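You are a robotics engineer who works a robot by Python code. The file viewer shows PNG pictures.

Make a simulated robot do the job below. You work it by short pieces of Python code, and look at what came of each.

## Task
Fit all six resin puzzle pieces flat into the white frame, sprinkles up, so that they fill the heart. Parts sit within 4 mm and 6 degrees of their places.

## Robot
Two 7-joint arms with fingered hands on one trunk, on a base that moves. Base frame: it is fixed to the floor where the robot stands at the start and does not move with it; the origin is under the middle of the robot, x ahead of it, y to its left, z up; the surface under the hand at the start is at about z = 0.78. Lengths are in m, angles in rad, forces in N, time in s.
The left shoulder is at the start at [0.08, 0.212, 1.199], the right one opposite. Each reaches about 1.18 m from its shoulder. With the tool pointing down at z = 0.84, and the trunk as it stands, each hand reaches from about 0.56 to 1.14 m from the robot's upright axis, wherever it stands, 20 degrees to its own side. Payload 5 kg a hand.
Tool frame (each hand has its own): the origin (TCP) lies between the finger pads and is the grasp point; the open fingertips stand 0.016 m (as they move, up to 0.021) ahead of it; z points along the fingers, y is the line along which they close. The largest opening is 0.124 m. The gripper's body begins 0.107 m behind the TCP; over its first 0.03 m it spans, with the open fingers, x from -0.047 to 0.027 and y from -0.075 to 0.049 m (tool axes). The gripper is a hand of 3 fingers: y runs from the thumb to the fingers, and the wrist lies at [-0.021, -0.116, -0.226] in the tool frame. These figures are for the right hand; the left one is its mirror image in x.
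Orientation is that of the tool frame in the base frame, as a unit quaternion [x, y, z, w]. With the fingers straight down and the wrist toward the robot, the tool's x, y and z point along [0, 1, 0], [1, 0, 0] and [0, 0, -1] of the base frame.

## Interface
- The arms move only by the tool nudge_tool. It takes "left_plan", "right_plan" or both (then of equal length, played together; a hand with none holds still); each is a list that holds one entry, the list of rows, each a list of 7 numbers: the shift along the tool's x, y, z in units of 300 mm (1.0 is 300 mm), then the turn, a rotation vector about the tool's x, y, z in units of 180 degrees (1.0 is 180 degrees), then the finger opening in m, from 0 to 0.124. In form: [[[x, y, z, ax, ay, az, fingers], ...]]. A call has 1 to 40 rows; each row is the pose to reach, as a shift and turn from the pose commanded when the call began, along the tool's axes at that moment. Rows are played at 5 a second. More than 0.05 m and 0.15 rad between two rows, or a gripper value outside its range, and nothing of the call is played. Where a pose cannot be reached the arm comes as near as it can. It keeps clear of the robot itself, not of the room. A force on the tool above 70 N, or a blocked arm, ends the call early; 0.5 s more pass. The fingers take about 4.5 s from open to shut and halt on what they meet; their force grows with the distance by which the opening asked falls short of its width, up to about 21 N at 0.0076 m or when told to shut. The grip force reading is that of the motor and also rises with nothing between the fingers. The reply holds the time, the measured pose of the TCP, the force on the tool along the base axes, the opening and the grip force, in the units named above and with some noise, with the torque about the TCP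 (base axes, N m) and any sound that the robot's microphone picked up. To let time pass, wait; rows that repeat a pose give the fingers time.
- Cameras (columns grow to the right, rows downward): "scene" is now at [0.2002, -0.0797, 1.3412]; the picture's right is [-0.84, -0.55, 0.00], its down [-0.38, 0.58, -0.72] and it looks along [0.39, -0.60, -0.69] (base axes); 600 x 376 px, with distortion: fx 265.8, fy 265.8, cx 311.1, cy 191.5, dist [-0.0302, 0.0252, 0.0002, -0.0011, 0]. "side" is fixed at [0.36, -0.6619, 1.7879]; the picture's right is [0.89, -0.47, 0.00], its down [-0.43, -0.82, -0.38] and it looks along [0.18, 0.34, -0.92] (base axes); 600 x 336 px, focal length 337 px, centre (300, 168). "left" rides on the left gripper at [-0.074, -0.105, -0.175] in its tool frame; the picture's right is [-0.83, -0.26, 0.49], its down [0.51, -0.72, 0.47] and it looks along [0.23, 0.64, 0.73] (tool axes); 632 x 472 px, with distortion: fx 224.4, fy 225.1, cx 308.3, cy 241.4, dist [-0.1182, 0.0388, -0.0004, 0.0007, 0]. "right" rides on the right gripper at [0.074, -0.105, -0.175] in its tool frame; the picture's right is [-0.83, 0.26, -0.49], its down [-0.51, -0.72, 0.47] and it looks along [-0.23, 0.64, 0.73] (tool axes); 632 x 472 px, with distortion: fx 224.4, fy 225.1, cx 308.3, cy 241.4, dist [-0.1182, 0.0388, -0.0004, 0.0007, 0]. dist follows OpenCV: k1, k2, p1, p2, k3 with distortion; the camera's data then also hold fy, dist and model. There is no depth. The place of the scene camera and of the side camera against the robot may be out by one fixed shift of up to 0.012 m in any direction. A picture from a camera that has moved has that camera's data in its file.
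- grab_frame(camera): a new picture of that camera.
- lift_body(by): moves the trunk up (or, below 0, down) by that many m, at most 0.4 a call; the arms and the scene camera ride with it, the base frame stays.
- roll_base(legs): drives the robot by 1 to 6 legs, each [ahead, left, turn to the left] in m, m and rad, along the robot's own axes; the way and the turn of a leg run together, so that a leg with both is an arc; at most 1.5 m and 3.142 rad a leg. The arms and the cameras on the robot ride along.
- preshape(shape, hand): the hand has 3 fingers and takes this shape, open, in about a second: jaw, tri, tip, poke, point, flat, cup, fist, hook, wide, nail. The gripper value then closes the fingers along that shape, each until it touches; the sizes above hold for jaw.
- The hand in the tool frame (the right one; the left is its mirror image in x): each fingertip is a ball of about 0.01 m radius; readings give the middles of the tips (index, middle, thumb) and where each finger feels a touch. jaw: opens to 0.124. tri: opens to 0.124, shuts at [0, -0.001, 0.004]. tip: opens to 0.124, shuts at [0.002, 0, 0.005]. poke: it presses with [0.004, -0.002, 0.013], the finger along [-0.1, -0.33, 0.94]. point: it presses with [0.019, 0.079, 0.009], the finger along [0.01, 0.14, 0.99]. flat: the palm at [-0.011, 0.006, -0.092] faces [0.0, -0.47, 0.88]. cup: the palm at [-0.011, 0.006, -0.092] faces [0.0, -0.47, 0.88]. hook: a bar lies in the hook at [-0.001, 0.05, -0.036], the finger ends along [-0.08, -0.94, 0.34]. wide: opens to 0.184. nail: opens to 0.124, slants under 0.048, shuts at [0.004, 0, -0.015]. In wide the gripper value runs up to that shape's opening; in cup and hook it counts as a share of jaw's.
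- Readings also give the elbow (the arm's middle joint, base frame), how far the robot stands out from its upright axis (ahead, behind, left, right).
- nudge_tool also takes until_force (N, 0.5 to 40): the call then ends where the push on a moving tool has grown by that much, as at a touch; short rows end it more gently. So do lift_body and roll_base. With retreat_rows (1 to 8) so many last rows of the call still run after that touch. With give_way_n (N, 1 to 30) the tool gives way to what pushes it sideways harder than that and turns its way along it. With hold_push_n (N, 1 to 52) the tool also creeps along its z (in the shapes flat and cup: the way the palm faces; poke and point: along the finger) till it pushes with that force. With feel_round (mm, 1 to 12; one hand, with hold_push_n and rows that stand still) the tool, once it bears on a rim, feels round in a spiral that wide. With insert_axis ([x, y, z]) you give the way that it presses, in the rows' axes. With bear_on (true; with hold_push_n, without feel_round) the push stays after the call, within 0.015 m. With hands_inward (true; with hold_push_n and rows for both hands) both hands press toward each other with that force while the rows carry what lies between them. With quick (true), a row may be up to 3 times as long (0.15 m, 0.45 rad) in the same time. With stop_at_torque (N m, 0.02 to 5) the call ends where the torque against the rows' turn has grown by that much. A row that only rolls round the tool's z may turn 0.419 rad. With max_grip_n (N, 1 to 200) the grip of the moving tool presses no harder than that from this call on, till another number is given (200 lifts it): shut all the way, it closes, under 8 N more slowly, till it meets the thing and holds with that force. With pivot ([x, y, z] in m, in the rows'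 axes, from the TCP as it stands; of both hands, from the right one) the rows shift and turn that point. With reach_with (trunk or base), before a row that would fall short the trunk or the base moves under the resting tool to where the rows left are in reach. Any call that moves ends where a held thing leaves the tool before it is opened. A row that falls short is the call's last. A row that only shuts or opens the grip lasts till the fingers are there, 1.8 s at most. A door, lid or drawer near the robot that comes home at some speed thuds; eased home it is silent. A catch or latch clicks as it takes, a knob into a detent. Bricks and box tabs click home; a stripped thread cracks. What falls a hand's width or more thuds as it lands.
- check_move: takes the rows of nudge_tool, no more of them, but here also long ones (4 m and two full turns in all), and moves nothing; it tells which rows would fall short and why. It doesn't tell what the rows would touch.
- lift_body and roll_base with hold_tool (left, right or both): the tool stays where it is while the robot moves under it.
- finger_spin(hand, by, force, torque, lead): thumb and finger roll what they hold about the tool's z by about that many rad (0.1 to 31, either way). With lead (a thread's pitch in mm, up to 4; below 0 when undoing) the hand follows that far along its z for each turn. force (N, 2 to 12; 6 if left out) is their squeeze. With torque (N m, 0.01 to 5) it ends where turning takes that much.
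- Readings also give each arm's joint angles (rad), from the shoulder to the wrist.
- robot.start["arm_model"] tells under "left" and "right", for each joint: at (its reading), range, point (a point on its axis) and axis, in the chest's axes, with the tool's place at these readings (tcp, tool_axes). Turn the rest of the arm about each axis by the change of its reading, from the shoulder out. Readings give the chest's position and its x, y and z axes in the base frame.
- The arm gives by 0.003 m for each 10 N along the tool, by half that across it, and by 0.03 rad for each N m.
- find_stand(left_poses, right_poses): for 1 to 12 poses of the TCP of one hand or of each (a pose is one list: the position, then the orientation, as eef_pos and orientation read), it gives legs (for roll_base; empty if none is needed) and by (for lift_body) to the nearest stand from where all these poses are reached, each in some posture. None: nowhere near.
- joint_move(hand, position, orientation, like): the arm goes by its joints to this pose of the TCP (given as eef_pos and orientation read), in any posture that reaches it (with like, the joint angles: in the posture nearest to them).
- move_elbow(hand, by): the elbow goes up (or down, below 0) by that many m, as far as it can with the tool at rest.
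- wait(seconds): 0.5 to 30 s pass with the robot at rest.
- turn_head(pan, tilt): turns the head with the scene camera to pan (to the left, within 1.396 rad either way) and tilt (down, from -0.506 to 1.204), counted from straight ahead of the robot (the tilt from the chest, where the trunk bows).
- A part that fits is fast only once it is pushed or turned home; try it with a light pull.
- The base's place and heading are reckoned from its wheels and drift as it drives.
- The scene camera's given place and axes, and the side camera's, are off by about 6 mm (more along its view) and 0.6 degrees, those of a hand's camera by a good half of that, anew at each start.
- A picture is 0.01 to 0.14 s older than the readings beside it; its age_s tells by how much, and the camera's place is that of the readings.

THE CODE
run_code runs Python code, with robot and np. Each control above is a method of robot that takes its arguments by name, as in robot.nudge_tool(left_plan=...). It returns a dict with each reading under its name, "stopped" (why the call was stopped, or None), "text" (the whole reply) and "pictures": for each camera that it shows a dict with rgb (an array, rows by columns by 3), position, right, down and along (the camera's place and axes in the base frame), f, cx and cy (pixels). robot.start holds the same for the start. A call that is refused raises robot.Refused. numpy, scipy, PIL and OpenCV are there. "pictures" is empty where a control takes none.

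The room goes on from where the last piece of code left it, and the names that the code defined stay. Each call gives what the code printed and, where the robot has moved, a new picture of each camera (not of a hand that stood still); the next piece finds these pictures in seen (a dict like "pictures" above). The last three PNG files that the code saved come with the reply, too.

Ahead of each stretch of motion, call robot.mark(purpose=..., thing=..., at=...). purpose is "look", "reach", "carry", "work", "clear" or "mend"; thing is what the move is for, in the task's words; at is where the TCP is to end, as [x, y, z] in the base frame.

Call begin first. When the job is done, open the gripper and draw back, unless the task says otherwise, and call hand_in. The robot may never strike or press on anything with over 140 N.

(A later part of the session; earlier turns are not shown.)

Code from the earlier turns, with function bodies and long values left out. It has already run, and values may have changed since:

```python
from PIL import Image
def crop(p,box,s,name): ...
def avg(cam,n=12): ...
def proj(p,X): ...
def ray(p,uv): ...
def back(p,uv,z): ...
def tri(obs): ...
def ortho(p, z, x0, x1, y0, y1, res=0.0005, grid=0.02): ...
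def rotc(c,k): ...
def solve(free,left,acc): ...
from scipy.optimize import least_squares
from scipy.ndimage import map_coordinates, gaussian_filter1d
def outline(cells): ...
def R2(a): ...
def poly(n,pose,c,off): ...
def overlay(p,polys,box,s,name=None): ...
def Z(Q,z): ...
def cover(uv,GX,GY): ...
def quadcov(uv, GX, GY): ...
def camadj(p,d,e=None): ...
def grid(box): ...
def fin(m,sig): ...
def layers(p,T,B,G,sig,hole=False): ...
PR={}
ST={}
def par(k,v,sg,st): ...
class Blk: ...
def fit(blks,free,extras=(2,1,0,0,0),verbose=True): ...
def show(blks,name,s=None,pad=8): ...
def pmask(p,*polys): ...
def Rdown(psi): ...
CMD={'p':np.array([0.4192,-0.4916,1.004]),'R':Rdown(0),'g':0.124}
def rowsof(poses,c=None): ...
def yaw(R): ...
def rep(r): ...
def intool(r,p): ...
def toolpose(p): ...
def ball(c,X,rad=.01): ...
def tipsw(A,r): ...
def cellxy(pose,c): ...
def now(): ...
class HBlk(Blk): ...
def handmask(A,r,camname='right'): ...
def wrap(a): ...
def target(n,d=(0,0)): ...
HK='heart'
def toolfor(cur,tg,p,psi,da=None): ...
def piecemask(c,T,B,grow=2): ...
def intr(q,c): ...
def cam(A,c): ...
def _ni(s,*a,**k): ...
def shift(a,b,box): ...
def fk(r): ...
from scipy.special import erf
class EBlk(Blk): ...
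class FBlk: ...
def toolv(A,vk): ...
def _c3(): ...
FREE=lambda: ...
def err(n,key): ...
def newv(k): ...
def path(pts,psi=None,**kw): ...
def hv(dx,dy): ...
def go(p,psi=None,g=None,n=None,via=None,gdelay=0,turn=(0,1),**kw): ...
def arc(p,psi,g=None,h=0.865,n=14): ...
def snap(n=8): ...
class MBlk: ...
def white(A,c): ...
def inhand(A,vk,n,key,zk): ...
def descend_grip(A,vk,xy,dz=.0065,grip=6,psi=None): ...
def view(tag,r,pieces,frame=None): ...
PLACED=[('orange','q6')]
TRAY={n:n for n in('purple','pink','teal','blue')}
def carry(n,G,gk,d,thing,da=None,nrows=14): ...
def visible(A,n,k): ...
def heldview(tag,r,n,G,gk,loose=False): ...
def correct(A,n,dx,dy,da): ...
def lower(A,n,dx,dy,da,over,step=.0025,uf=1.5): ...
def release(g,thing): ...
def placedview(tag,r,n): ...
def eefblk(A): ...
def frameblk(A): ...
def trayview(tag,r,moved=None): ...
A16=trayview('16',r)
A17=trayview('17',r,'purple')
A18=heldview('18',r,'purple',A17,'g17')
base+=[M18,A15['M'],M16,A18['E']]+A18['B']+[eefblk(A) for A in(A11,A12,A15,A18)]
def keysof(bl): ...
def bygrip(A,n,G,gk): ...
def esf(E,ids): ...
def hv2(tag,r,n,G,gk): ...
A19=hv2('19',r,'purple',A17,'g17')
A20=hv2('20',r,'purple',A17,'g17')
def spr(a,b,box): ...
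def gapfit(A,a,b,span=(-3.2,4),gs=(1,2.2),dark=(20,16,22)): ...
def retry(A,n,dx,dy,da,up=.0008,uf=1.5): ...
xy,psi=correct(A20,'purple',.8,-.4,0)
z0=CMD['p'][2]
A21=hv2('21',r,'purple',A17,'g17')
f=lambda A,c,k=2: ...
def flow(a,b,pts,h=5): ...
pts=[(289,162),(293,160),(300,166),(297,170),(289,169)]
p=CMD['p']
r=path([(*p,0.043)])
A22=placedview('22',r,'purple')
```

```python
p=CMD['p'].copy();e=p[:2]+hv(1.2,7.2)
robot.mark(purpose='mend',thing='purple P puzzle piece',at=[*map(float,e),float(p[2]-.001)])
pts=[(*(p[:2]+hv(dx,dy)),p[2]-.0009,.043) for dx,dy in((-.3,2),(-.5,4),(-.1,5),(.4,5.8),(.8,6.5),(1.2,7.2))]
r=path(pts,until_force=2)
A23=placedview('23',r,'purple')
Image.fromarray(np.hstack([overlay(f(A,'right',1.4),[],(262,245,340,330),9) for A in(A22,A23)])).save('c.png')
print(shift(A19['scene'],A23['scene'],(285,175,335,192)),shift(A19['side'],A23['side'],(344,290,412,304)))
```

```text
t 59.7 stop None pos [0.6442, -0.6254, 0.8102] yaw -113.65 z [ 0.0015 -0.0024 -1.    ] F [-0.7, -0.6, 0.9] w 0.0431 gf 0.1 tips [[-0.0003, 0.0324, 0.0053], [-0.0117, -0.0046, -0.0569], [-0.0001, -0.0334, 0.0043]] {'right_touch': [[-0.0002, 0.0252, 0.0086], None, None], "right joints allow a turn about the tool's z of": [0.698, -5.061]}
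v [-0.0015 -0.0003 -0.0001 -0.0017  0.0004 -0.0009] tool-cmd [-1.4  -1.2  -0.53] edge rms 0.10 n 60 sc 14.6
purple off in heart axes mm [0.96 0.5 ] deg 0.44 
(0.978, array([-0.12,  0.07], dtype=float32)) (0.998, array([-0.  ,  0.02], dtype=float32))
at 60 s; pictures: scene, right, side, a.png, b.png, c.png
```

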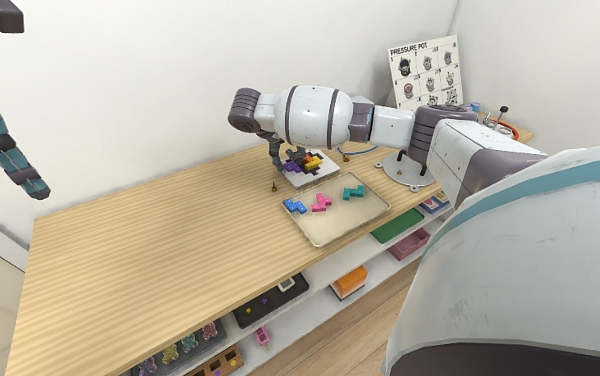

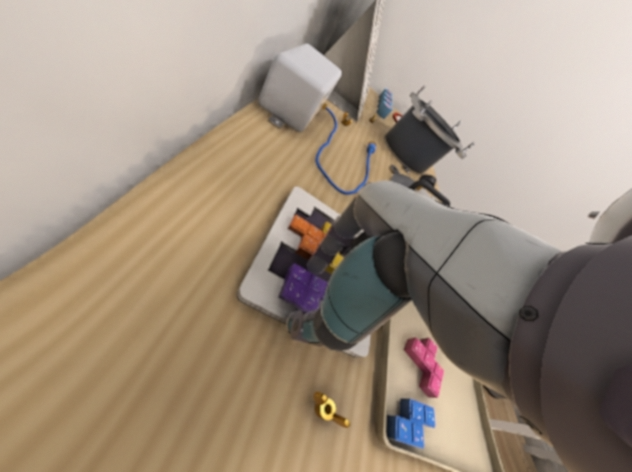

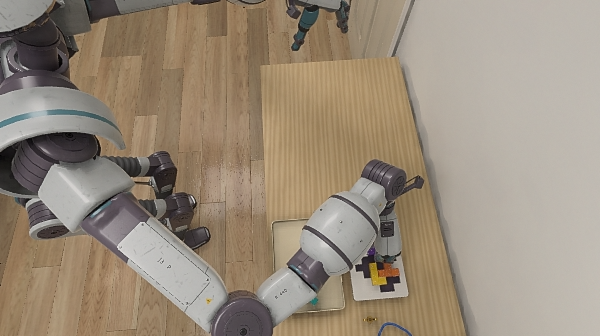

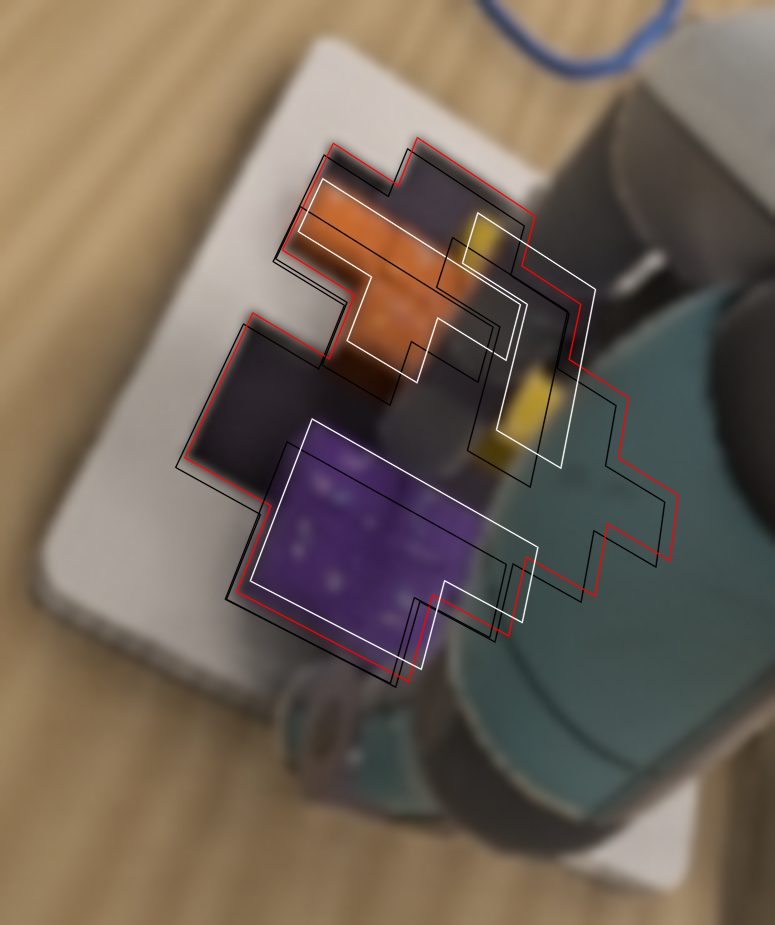

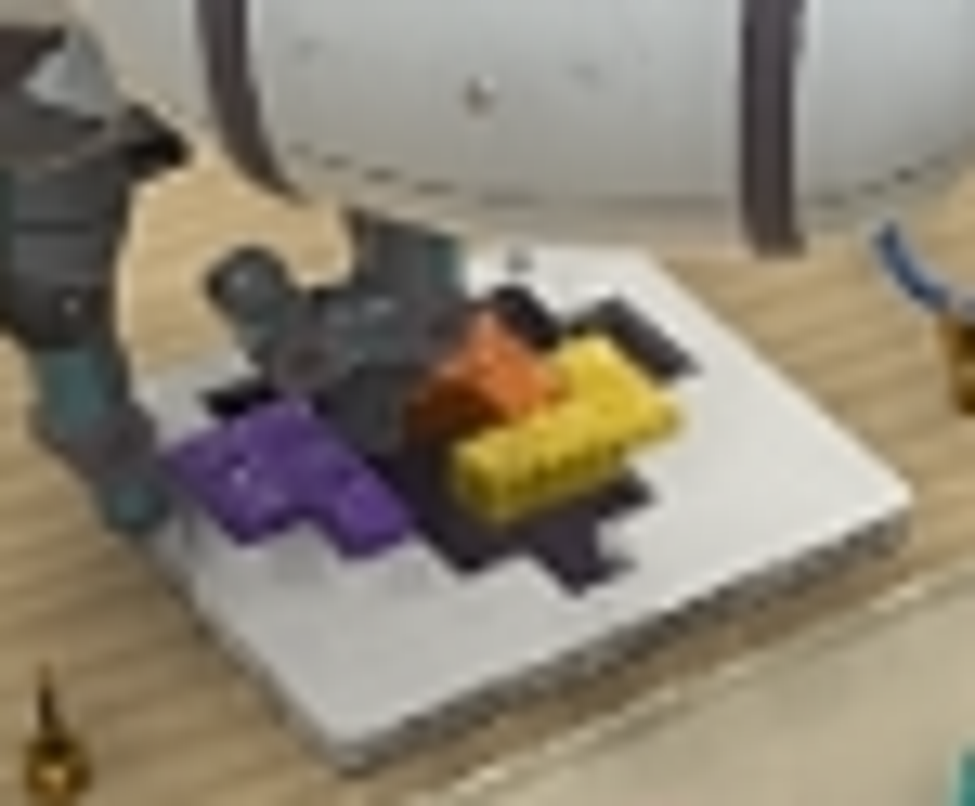

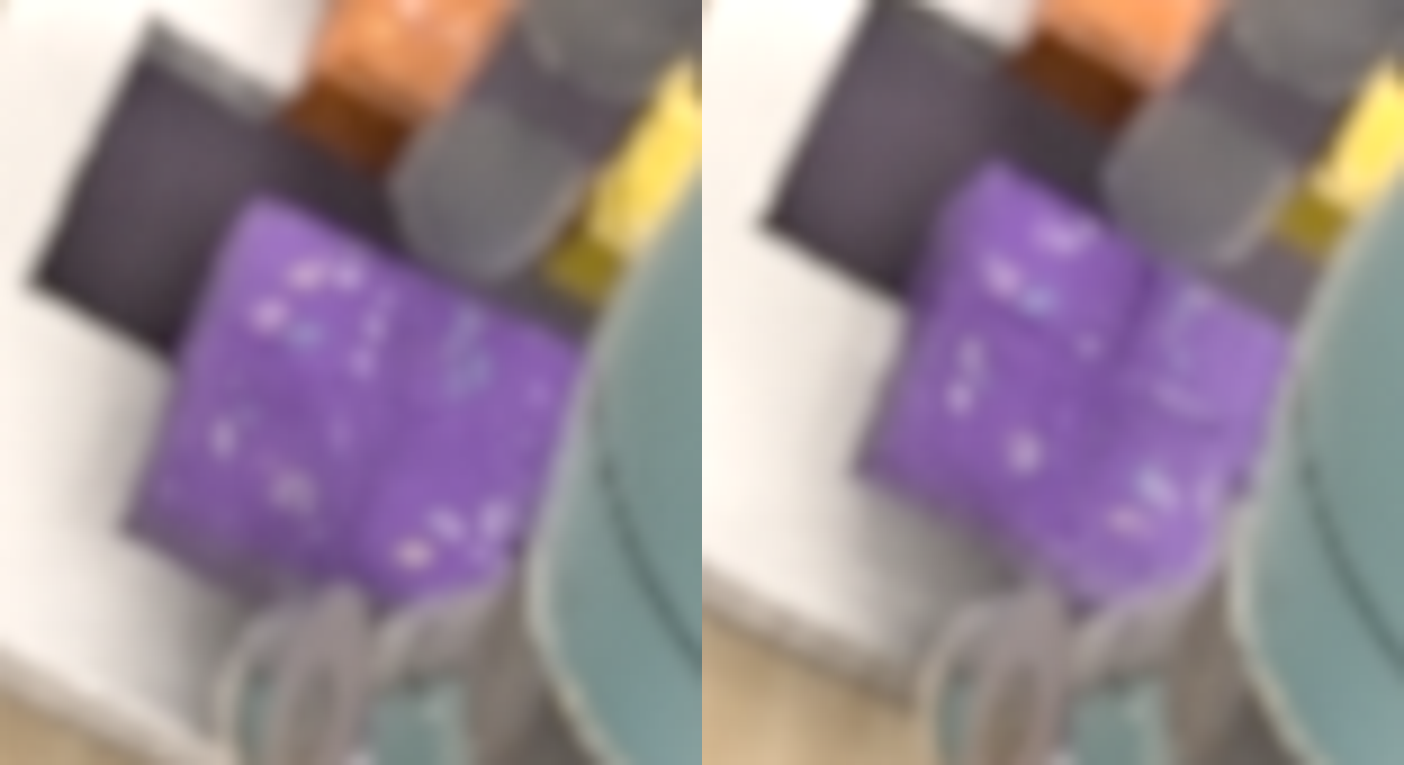

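```python
TRAY.pop('purple',None)
xy=cellxy(PR['teal'],(0.02,0));psi=PR['teal'][2]
robot.mark(purpose='reach',thing='teal Z puzzle piece',at=[*map(float,xy),0.804])
a=CMD['p'].copy();b=a[:2]+hv(0,-3)
r=go([*xy,0.820],psi,0.069,n=14,via=[[*b,0.84],[*b,0.875],[*xy,0.865],[*xy,0.845]],gdelay=4,turn=(.14,.95))
A24=trayview('24',r)
crop(A24['scene'],(270,130,345,192),13,'b.png');crop(A24['side'],(340,228,416,308),12,'c.png')
```

```text
t 65.2 stop None pos [0.4148, -0.6381, 0.8199] yaw 23.51 z [-0.0011 -0.0017 -1.    ] F [1.1, -0.6, -0.1] w 0.0659 gf 0.1 tips [[0.001, 0.044, 0.005], [-0.0117, -0.0046, -0.0569], [0.0003, -0.0454, 0.0039]] {"right joints allow a turn about the tool's z of": [2.967, -6.283]}
['pink', 'teal', 'blue'] [5.4, 6.4, 10.7, 0.3, 0.9] v [ 0.0003  0.0003  0.0003 -0.0009  0.0008  0.0009] tool-cmd [-1.05 -1.02  0.28]
at 65 s; pictures: scene, right, side, a.png, b.png, c.png
```

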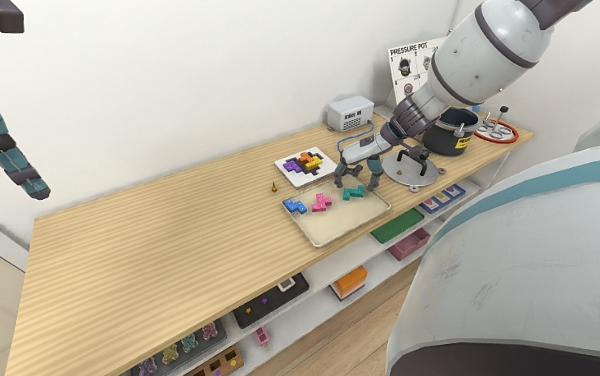

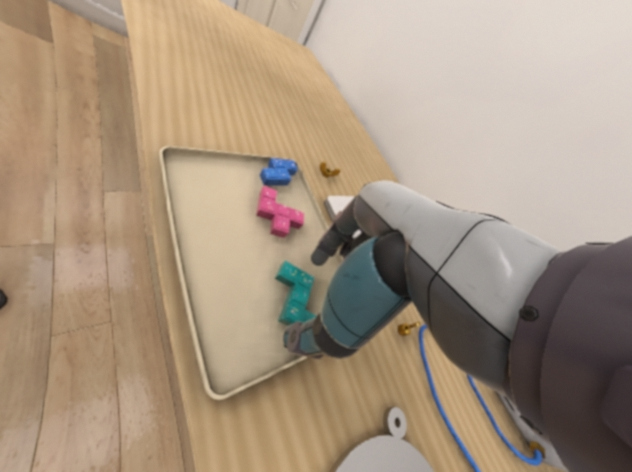

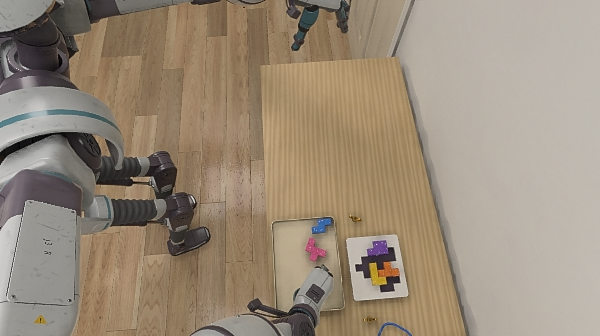

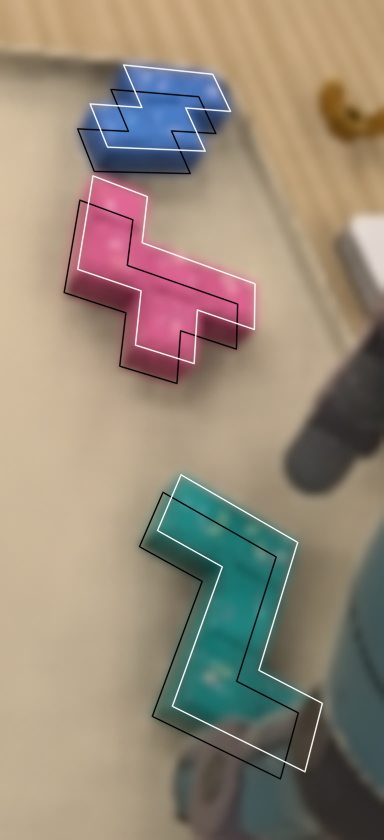

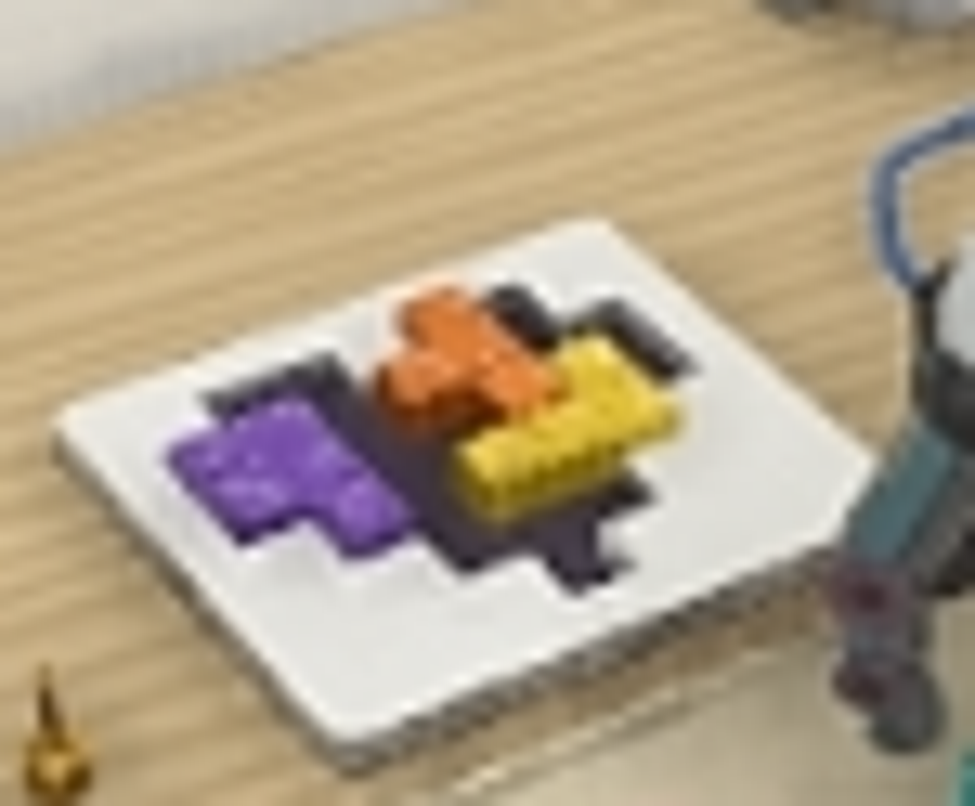

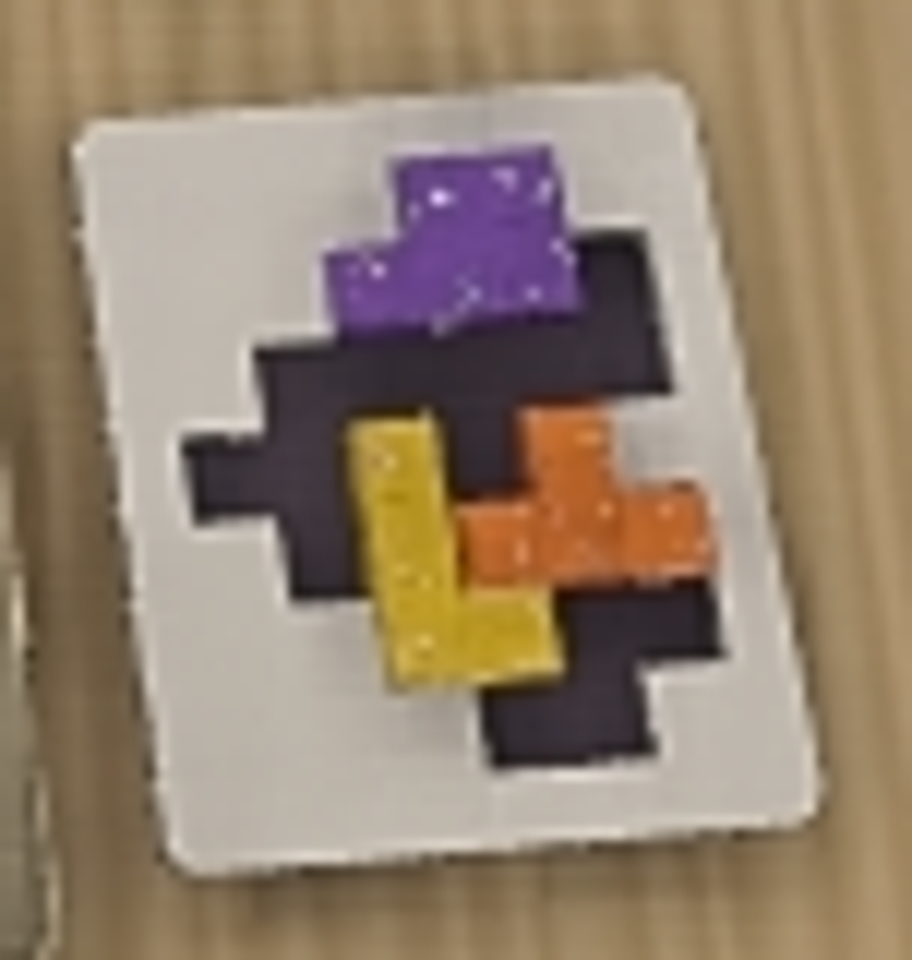

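```python
r=descend_grip(A24,'v24',cellxy(PR['teal'],(0.01,0.02)),dz=.0043,grip=6)
A25=trayview('25',r,'teal')
def sidecheck(A,c='side'):
    for n,k in PLACED:par('t_'+n,PR[k],[.003,.003,.1],ST['orange'])
    m=MBlk(A[c],c,[(n,'t_'+n) for n,k in PLACED]);fit([m],['t_'+n for n,k in PLACED],(1,0,0,0),False)
    for n,k in PLACED:print(c,end=' ');err(n,'t_'+n)
sidecheck(A24);print(shift(A16['side'],A24['side'],(344,290,412,304)),shift(A16['side'],A24['side'],(342,230,365,304)))
```

```text
t 66.7 stop None pos [0.4147, -0.636, 0.8026] yaw 23.51 z [-0.0028 -0.0006 -1.    ] F [-0.4, 0.0, -0.8] w 0.0659 gf 0.0 tips [[0.001, 0.044, 0.005], [-0.0117, -0.0046, -0.0569], [0.0003, -0.0454, 0.0039]] {"right joints allow a turn about the tool's z of": [2.967, -6.283]}
t 68.0 stop None pos [0.4148, -0.6361, 0.8026] yaw 23.51 z [-0.0028 -0.0006 -1.    ] F [0.0, 0.2, -0.8] w 0.0562 gf 6.5 tips [[-0.0001, 0.038, 0.0046], [-0.0121, -0.0037, -0.062], [-0.0008, -0.0368, 0.0032]] {'left_mean force': [0.14, -0.26, -0.13], 'right_mean force': [-0.05, -0.06, -0.28], 'right_touch': [[-0.0003, 0.0312, 0.005], None, [-0.0004, -0.0291, 0.0038]], "right joints allow a turn about the tool's z of": [2.967, -6.283]}
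['pink', 'teal', 'blue'] [6.6, 4.8, 10.6, 0.4, 1.0] v [-0.0003 -0.0011  0.0009 -0.0003  0.0002 -0.0006] tool-cmd [-1.42 -0.99 -0.25]
[ 0.4173 -0.6363  0.4245] in hand [-0.12  1.86  3.76  0.83]
side orange off in heart axes mm [ 0.65 -0.26] deg -0.37 
side yellow off in heart axes mm [ 0.21 -0.4 ] deg 0.43 
side purple off in heart axes mm [0.21 0.76] deg 0.87 
(0.998, array([ 0.  , -0.02], dtype=float32)) (0.994, array([0.  , 0.01], dtype=float32))
at 68 s; pictures: scene, right, side, a.png
```

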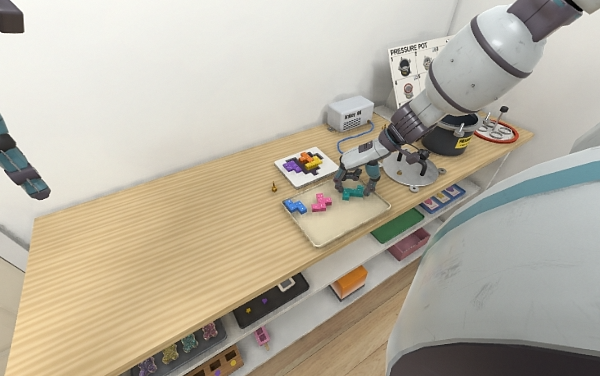

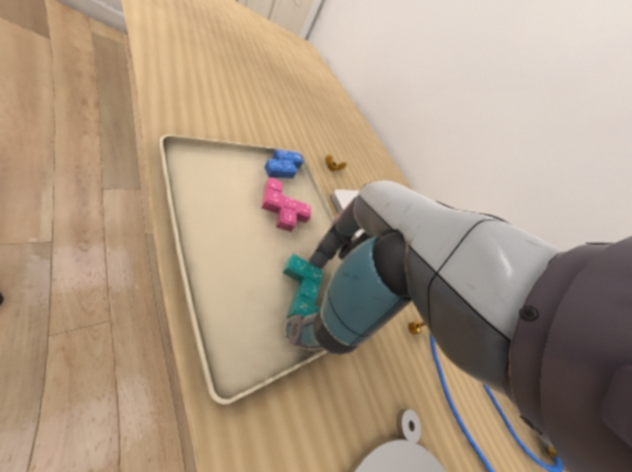

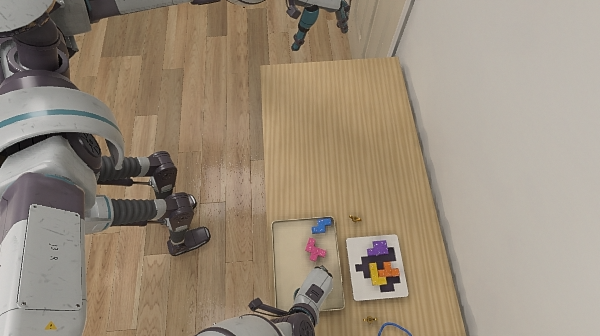

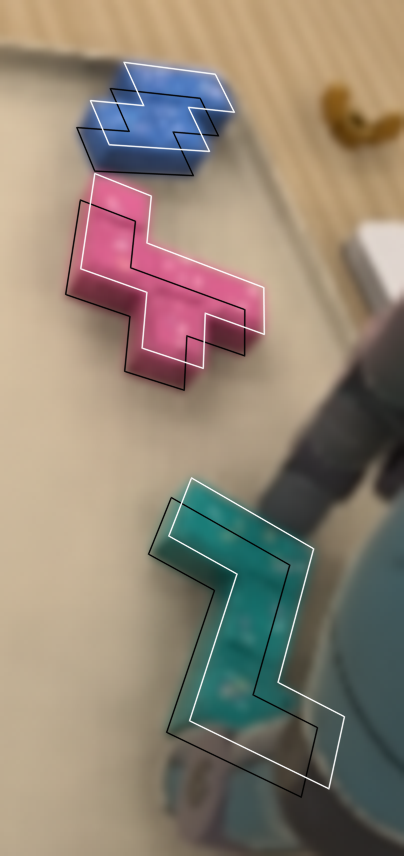

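```python
base+=A24['all']+A25['all']
PR['q_purple'][:]=(PR['q_purple']+PR['t_purple'])/2
r=carry('teal',A25,'g25',(.2,0),'teal Z puzzle piece')
A26=hv2('26',r,'teal',A25,'g25')
```

```text
t 71.3 stop None pos [0.6402, -0.6624, 0.821] yaw -24.08 z [-0.0028  0.0006 -1.    ] F [-0.3, -0.7, -1.2] w 0.0554 gf 5.6 tips [[-0.0001, 0.038, 0.0046], [-0.0119, -0.0028, -0.0708], [-0.0008, -0.0368, 0.0032]] {'right_touch': [[-0.0002, 0.0302, 0.0047], None, [-0.0003, -0.0296, 0.0043]], "right joints allow a turn about the tool's z of": [2.967, -6.283]}
v [-0.0003 -0.0008  0.     -0.0009 -0.     -0.0012] tool-cmd [-0.87 -1.09 -1.02] yaw-cmd 0.11 edge rms 0.09 n 101 sc 12.1
in hand: tray [-0.12  1.86  3.76  0.83] now [-0.46  0.62  3.76 -0.73]
teal off in heart axes mm [-1.39 -1.68] deg -1.18 top over frame mm 22.6 tilt deg [0.1 0. ]
by tray grip: teal off in heart axes mm [-0.15 -1.35] deg 0.38 
in hand [-0.12  1.86  3.76  0.83]
teal off in heart axes mm [-0.15 -1.35] deg 0.38 top over frame mm 22.6 tilt deg [0. 0.]
at 71 s; pictures: scene, right, side, a.png, b.png, c.png
```

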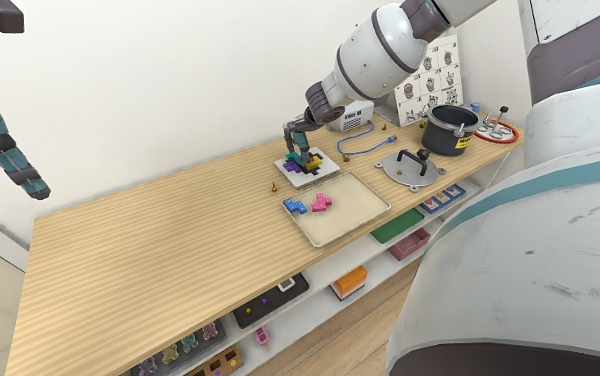

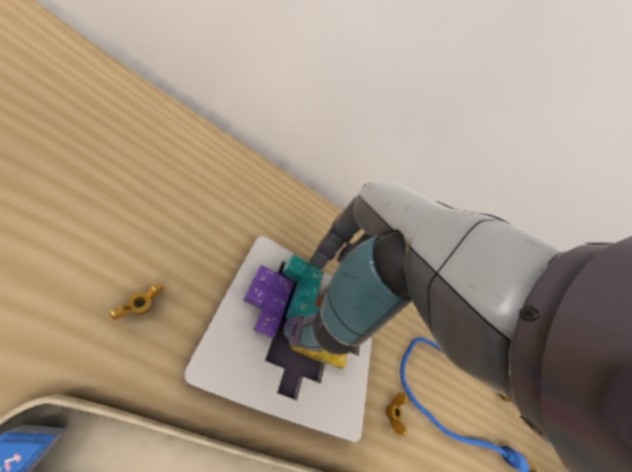

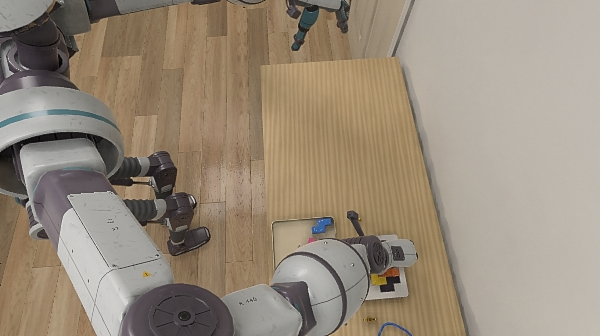

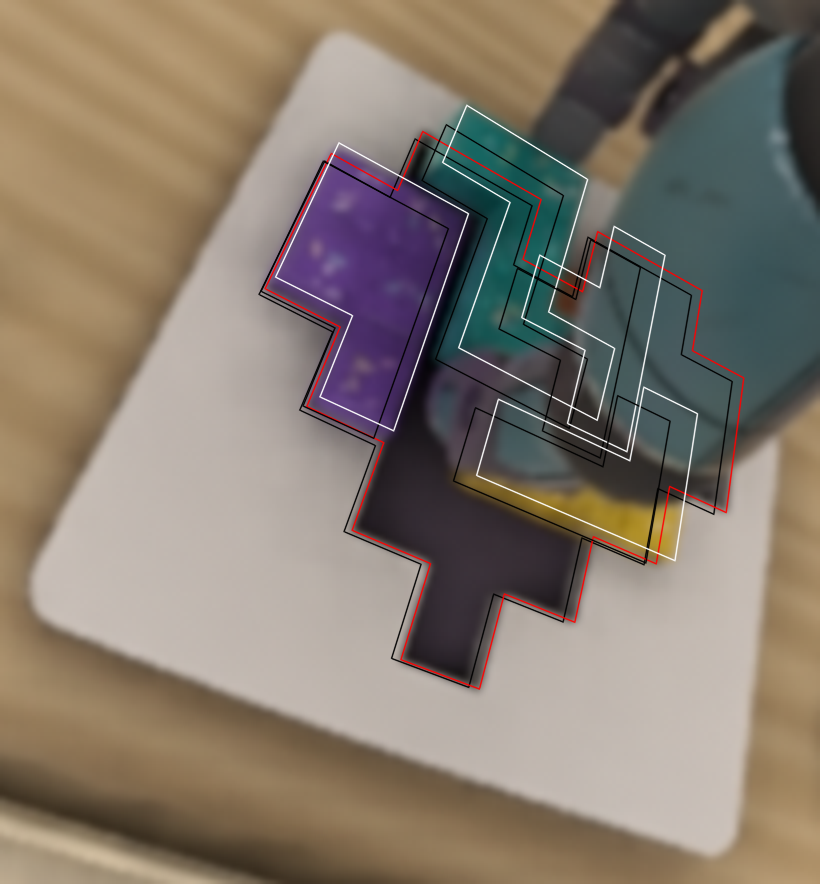

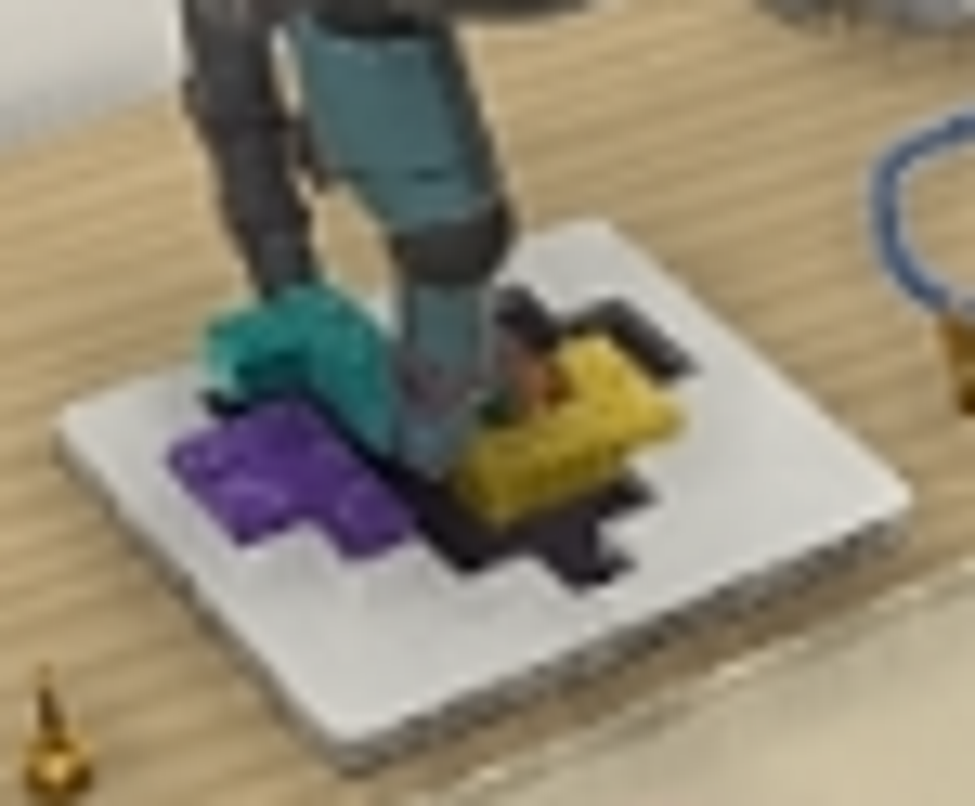

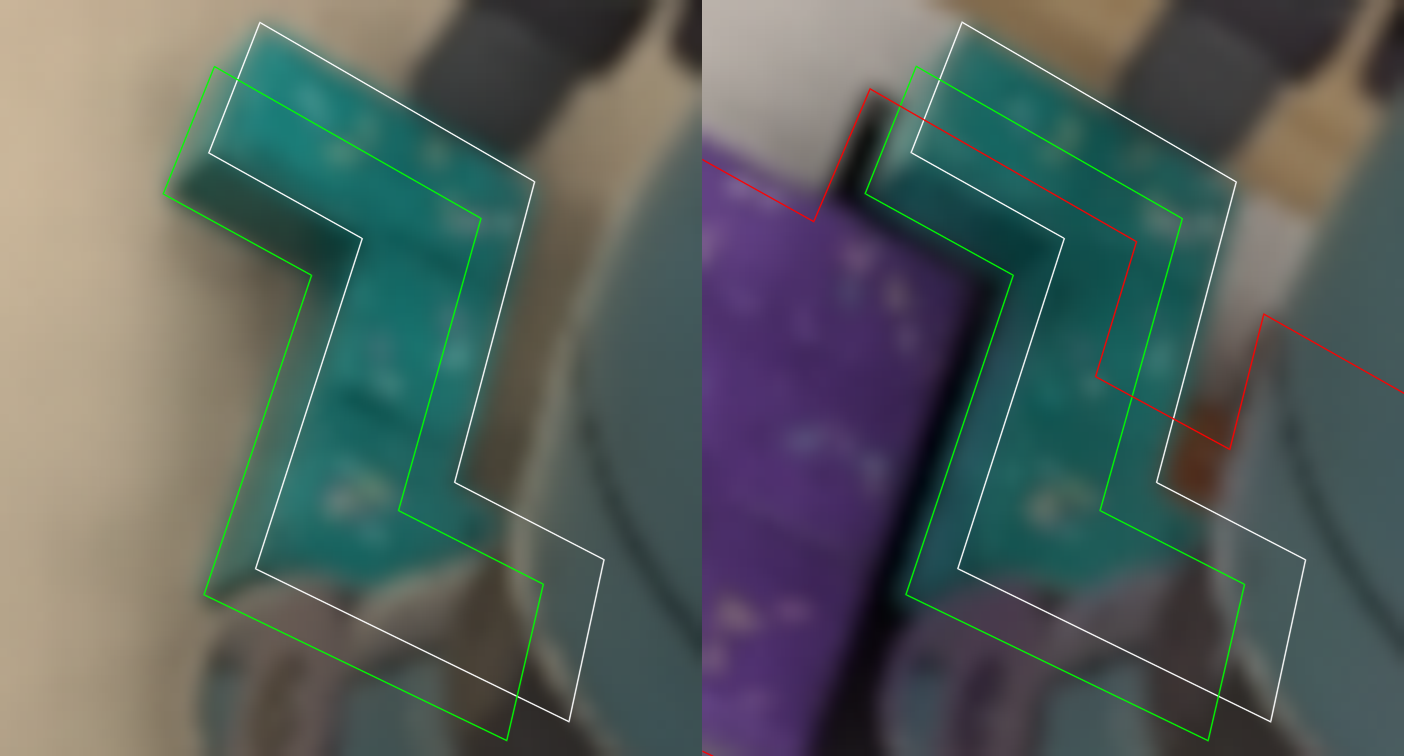

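```python
def edgeoff(c,X0,X1,span=(-2.6,2.6),g=2.2):
    """offset (mm, outward = right of X0->X1) of a colour edge from the model segment"""
    X=np.array([X0,X1]);u,v=proj(c,X);L=np.linalg.norm(v-u);e=(v-u)/L;n=np.array([e[1],-e[0]])
    o=np.cross(X[1]-X[0],[0,0,1]);o/=np.linalg.norm(o);k=n@(proj(c,X.mean(0)+o*1e-3)-proj(c,X.mean(0)))
    if k<0:n=-n;k=-k
    I=c['rgbf'];YY,XX=np.mgrid[:I.shape[0],:I.shape[1]];t=(XX-u[0])*e[0]+(YY-u[1])*e[1];d=(XX-u[0])*n[0]+(YY-u[1])*n[1]
    m=(t>0)&(t<L)&(d>span[0])&(d<span[1]);D=d[m];V=I[m]@[.3,.59,.11];T=t[m]/L-.5;out=[]
    for g in(1,2.2):
        f=lambda q:np.abs(abs(q[0]+q[3]*T)**g+(abs(q[1]+q[4]*T)**g-abs(q[0]+q[3]*T)**g)*.5*(1+erf((D-q[2])/1.0/2**.5)))**(1/g)-V
        s=least_squares(f,[V[D<span[0]+1].mean(),V[D>span[1]-1].mean(),0.05,0,0]);out.append(s.x[2]/k)
    return 'in %3d out %3d  off g1 %5.2f g2.2 %5.2f rms %.1f'%(s.x[0],s.x[1],*out,np.std(s.fun))
def edges(c,pose,z,segs,name):
    for a,b,low,*sp in segs:
        X=[np.array([*cellxy(pose,q),z-(0.012 if low else 0)]) for q in(a,b)];print(name,a,b,'bottom' if low else 'top   ',edgeoff(c,*X,*sp))
ZS=[((1.5,.8),(1.5,1.35),0),((.8,-.5),(1.35,-.5),0),((-.4,-.5),(.2,-.5),0),((1.1,1.5),(.6,1.5),1),((.5,1.35),(.5,.7),1),((.35,.5),(-.5,.5),1),((-.5,.5),(-1.35,.5),1)]
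c=A26['M'].camera();edges(c,target('teal'),PR['h26'][3],ZS,'Z vs place')
edges(c,PR['h26'],PR['h26'][3],ZS,'Z vs grip')
edges(A25['B'][1].camera(),PR['g25'],PR['zp'][0],ZS,'Z tray')
PS=[((2.2,1.5),(3.2,1.5),0),((3.2,1.5),(4.3,1.5),0),((4.5,1.7),(4.5,2.4),0,(-3,1.5)),((4.5,2.9),(4.5,3.35),0)]
edges(c,PR[HK],PR['zq'][0],PS,'P')
edges(c,PR[HK],PR['zf'][0],[((5.4,2.5),(4.9,2.5),0),((1.3,1.5),(.7,1.5),0),((.5,1.3),(.5,.7),0),((.3,.5),(-.3,.5),0),((-.5,.3),(-.5,-.3),0)],'frame')
edges(c,PR[HK],PR['zq'][0],[((1.5,.3),(1.5,-.5),1),((1.5,-.5),(1.5,-1.3),1)],'L')
```

```text
Z vs place (1.5, 0.8) (1.5, 1.35) top    in  85 out 108  off g1 -1.42 g2.2 -1.30 rms 2.5
Z vs place (0.8, -0.5) (1.35, -0.5) top    in  81 out 130  off g1  1.56 g2.2  1.77 rms 4.6
Z vs place (-0.4, -0.5) (0.2, -0.5) top    in  78 out  63  off g1  0.95 g2.2  0.88 rms 2.7
Z vs place (1.1, 1.5) (0.6, 1.5) bottom in  88 out  58  off g1 -10.20 g2.2 -10.21 rms 22.4
Z vs place (0.5, 1.35) (0.5, 0.7) bottom in  54 out  32  off g1  0.10 g2.2 -0.15 rms 2.4
Z vs place (0.35, 0.5) (-0.5, 0.5) bottom in  74 out  17  off g1 -1.91 g2.2 -2.52 rms 5.5
Z vs place (-0.5, 0.5) (-1.35, 0.5) bottom in  80 out  16  off g1 -1.81 g2.2 -2.44 rms 6.7
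Z vs grip (1.5, 0.8) (1.5, 1.35) top    in  81 out 107  off g1 -1.11 g2.2 -0.98 rms 0.9
Z vs grip (0.8, -0.5) (1.35, -0.5) top    in  81 out 131  off g1  0.45 g2.2  0.66 rms 3.5
Z vs grip (-0.4, -0.5) (0.2, -0.5) top    in  76 out  59  off g1  0.21 g2.2  0.12 rms 3.0
Z vs grip (1.1, 1.5) (0.6, 1.5) bottom in 105 out  30  off g1 -0.39 g2.2 -0.89 rms 7.4
Z vs grip (0.5, 1.35) (0.5, 0.7) bottom in  52 out  33  off g1 -0.12 g2.2 -0.34 rms 2.4
Z vs grip (0.35, 0.5) (-0.5, 0.5) bottom in  65 out  10  off g1 -0.08 g2.2 -0.75 rms 1.6
Z vs grip (-0.5, 0.5) (-1.35, 0.5) bottom in  67 out   5  off g1  0.18 g2.2 -0.52 rms 2.4
Z tray (1.5, 0.8) (1.5, 1.35) top    in  98 out 146  off g1 -0.57 g2.2 -0.38 rms 1.7
Z tray (0.8, -0.5) (1.35, -0.5) top    in  82 out  91  off g1  2.85 g2.2  2.89 rms 2.7
Z tray (-0.4, -0.5) (0.2, -0.5) top    in  83 out  72  off g1 -0.10 g2.2 -0.17 rms 1.4
Z tray (1.1, 1.5) (0.6, 1.5) bottom in 104 out 151  off g1 -0.98 g2.2 -0.76 rms 3.2
Z tray (0.5, 1.35) (0.5, 0.7) bottom in  57 out 109  off g1 -0.20 g2.2  0.09 rms 1.5
Z tray (0.35, 0.5) (-0.5, 0.5) bottom in  89 out 106  off g1  0.01 g2.2  0.10 rms 1.5
Z tray (-0.5, 0.5) (-1.35, 0.5) bottom in  94 out 126  off g1 -0.14 g2.2 -0.03 rms 1.7
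P (2.2, 1.5) (3.2, 1.5) top    in  56 out  13  off g1 -1.42 g2.2 -1.97 rms 5.7
P (3.2, 1.5) (4.3, 1.5) top    in  56 out  18  off g1 -1.88 g2.2 -2.37 rms 7.2
P (4.5, 1.7) (4.5, 2.4) top    in  57 out  33  off g1 -1.80 g2.2 -2.16 rms 2.9
P (4.5, 2.9) (4.5, 3.35) top    in  83 out 145  off g1 -1.13 g2.2 -0.90 rms 1.5
frame (5.4, 2.5) (4.9, 2.5) top    in  17 out 138  off g1 -0.06 g2.2  0.58 rms 2.5
frame (1.3, 1.5) (0.7, 1.5) top    in  29 out 149  off g1 -0.02 g2.2  0.48 rms 1.6
frame (0.5, 1.3) (0.5, 0.7) top    in  33 out 167  off g1 -0.05 g2.2  0.39 rms 3.3
frame (0.3, 0.5) (-0.3, 0.5) top    in  39 out 173  off g1 -0.10 g2.2  0.37 rms 2.0
frame (-0.5, 0.3) (-0.5, -0.3) top    in  27 out 184  off g1 -0.02 g2.2  0.44 rms 2.0
L (1.5, 0.3) (1.5, -0.5) bottom in  97 out  41  off g1  0.23 g2.2 -0.06 rms 2.3
L (1.5, -0.5) (1.5, -1.3) bottom in  97 out  41  off g1  0.16 g2.2 -0.14 rms 2.8
at 71 s; pictures: none, as the robot has not moved
```

```python
PR['zq'][0]=PR['zf'][0]+.0062;PR['dp'][:]=.006
r=lower(A26,'teal',1.25,1.95,.3,1.2,step=.002);print(r['right_wrist_torque'])
A27=hv2('27',r,'teal',A25,'g25')
c=A27['M'].camera();edges(c,PR['h27'],PR['h27'][3],ZS,'Z vs grip');gapfit(A27,(5.35,2.5),(4.8,2.5))
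```

```text
t 72.9 stop None pos [0.641, -0.6624, 0.8103] yaw -24.08 z [-0.0028  0.0006 -1.    ] F [-0.4, 0.8, -0.5] w 0.0539 gf 5.7 tips [[-0.0001, 0.038, 0.0046], [-0.0119, -0.0028, -0.0708], [-0.0012, -0.0381, 0.0049]] {'right_touch': [[0.0001, 0.0301, 0.0052], None, [-0.0018, -0.0297, 0.005]], "right joints allow a turn about the tool's z of": [2.967, -6.283]}
[0.04, 0.02, 0.01]
v [ 0.0011  0.0002 -0.0003 -0.0004 -0.0006 -0.0003] tool-cmd [-1.15 -2.23 -0.63] yaw-cmd -0.17 edge rms 0.11 n 109 sc 8.5
in hand: tray [-0.12  1.86  3.76  0.83] now [-0.86  1.25  3.76  1.08]
teal off in heart axes mm [ 0.7  -1.29] deg 0.65 top over frame mm 13.8 tilt deg [-0.1 -0. ]
by tray grip: teal off in heart axes mm [ 1.3  -0.56] deg 0.40 
in hand [-0.12  1.86  3.76  0.83]
teal off in heart axes mm [ 1.3  -0.56] deg 0.40 top over frame mm 13.8 tilt deg [0. 0.]
Z vs grip (1.5, 0.8) (1.5, 1.35) top    in  84 out 123  off g1 -1.73 g2.2 -1.55 rms 1.9
Z vs grip (0.8, -0.5) (1.35, -0.5) top    in  77 out 122  off g1  0.28 g2.2  0.48 rms 1.7
Z vs grip (-0.4, -0.5) (0.2, -0.5) top    in  79 out  80  off g1 -1.32 g2.2 -1.30 rms 1.7
Z vs grip (1.1, 1.5) (0.6, 1.5) bottom in  70 out 156  off g1  2.32 g2.2  2.62 rms 9.6
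Z vs grip (0.5, 1.35) (0.5, 0.7) bottom in  38 out  69  off g1 -0.41 g2.2 -0.15 rms 5.0
Z vs grip (0.35, 0.5) (-0.5, 0.5) bottom in  35 out  57  off g1  0.83 g2.2  1.06 rms 3.7
Z vs grip (-0.5, 0.5) (-1.35, 0.5) bottom in  36 out  62  off g1  1.20 g2.2  1.42 rms 3.2
[87, 86, 94, 92, 94, 87, 76, 67, 63, 64, 79, 98, 112, 120, 128, 129, 129, 133] px/mm 0.93
  g 1 [ 98.59 131.28  -1.46   0.03] gap mm 1.61 rms 7.0
  g 2.2 [ 99.73 132.07  -1.87   0.5 ] gap mm 2.55 rms 7.0
at 73 s; pictures: scene, right, side, a.png, b.png, c.png
```

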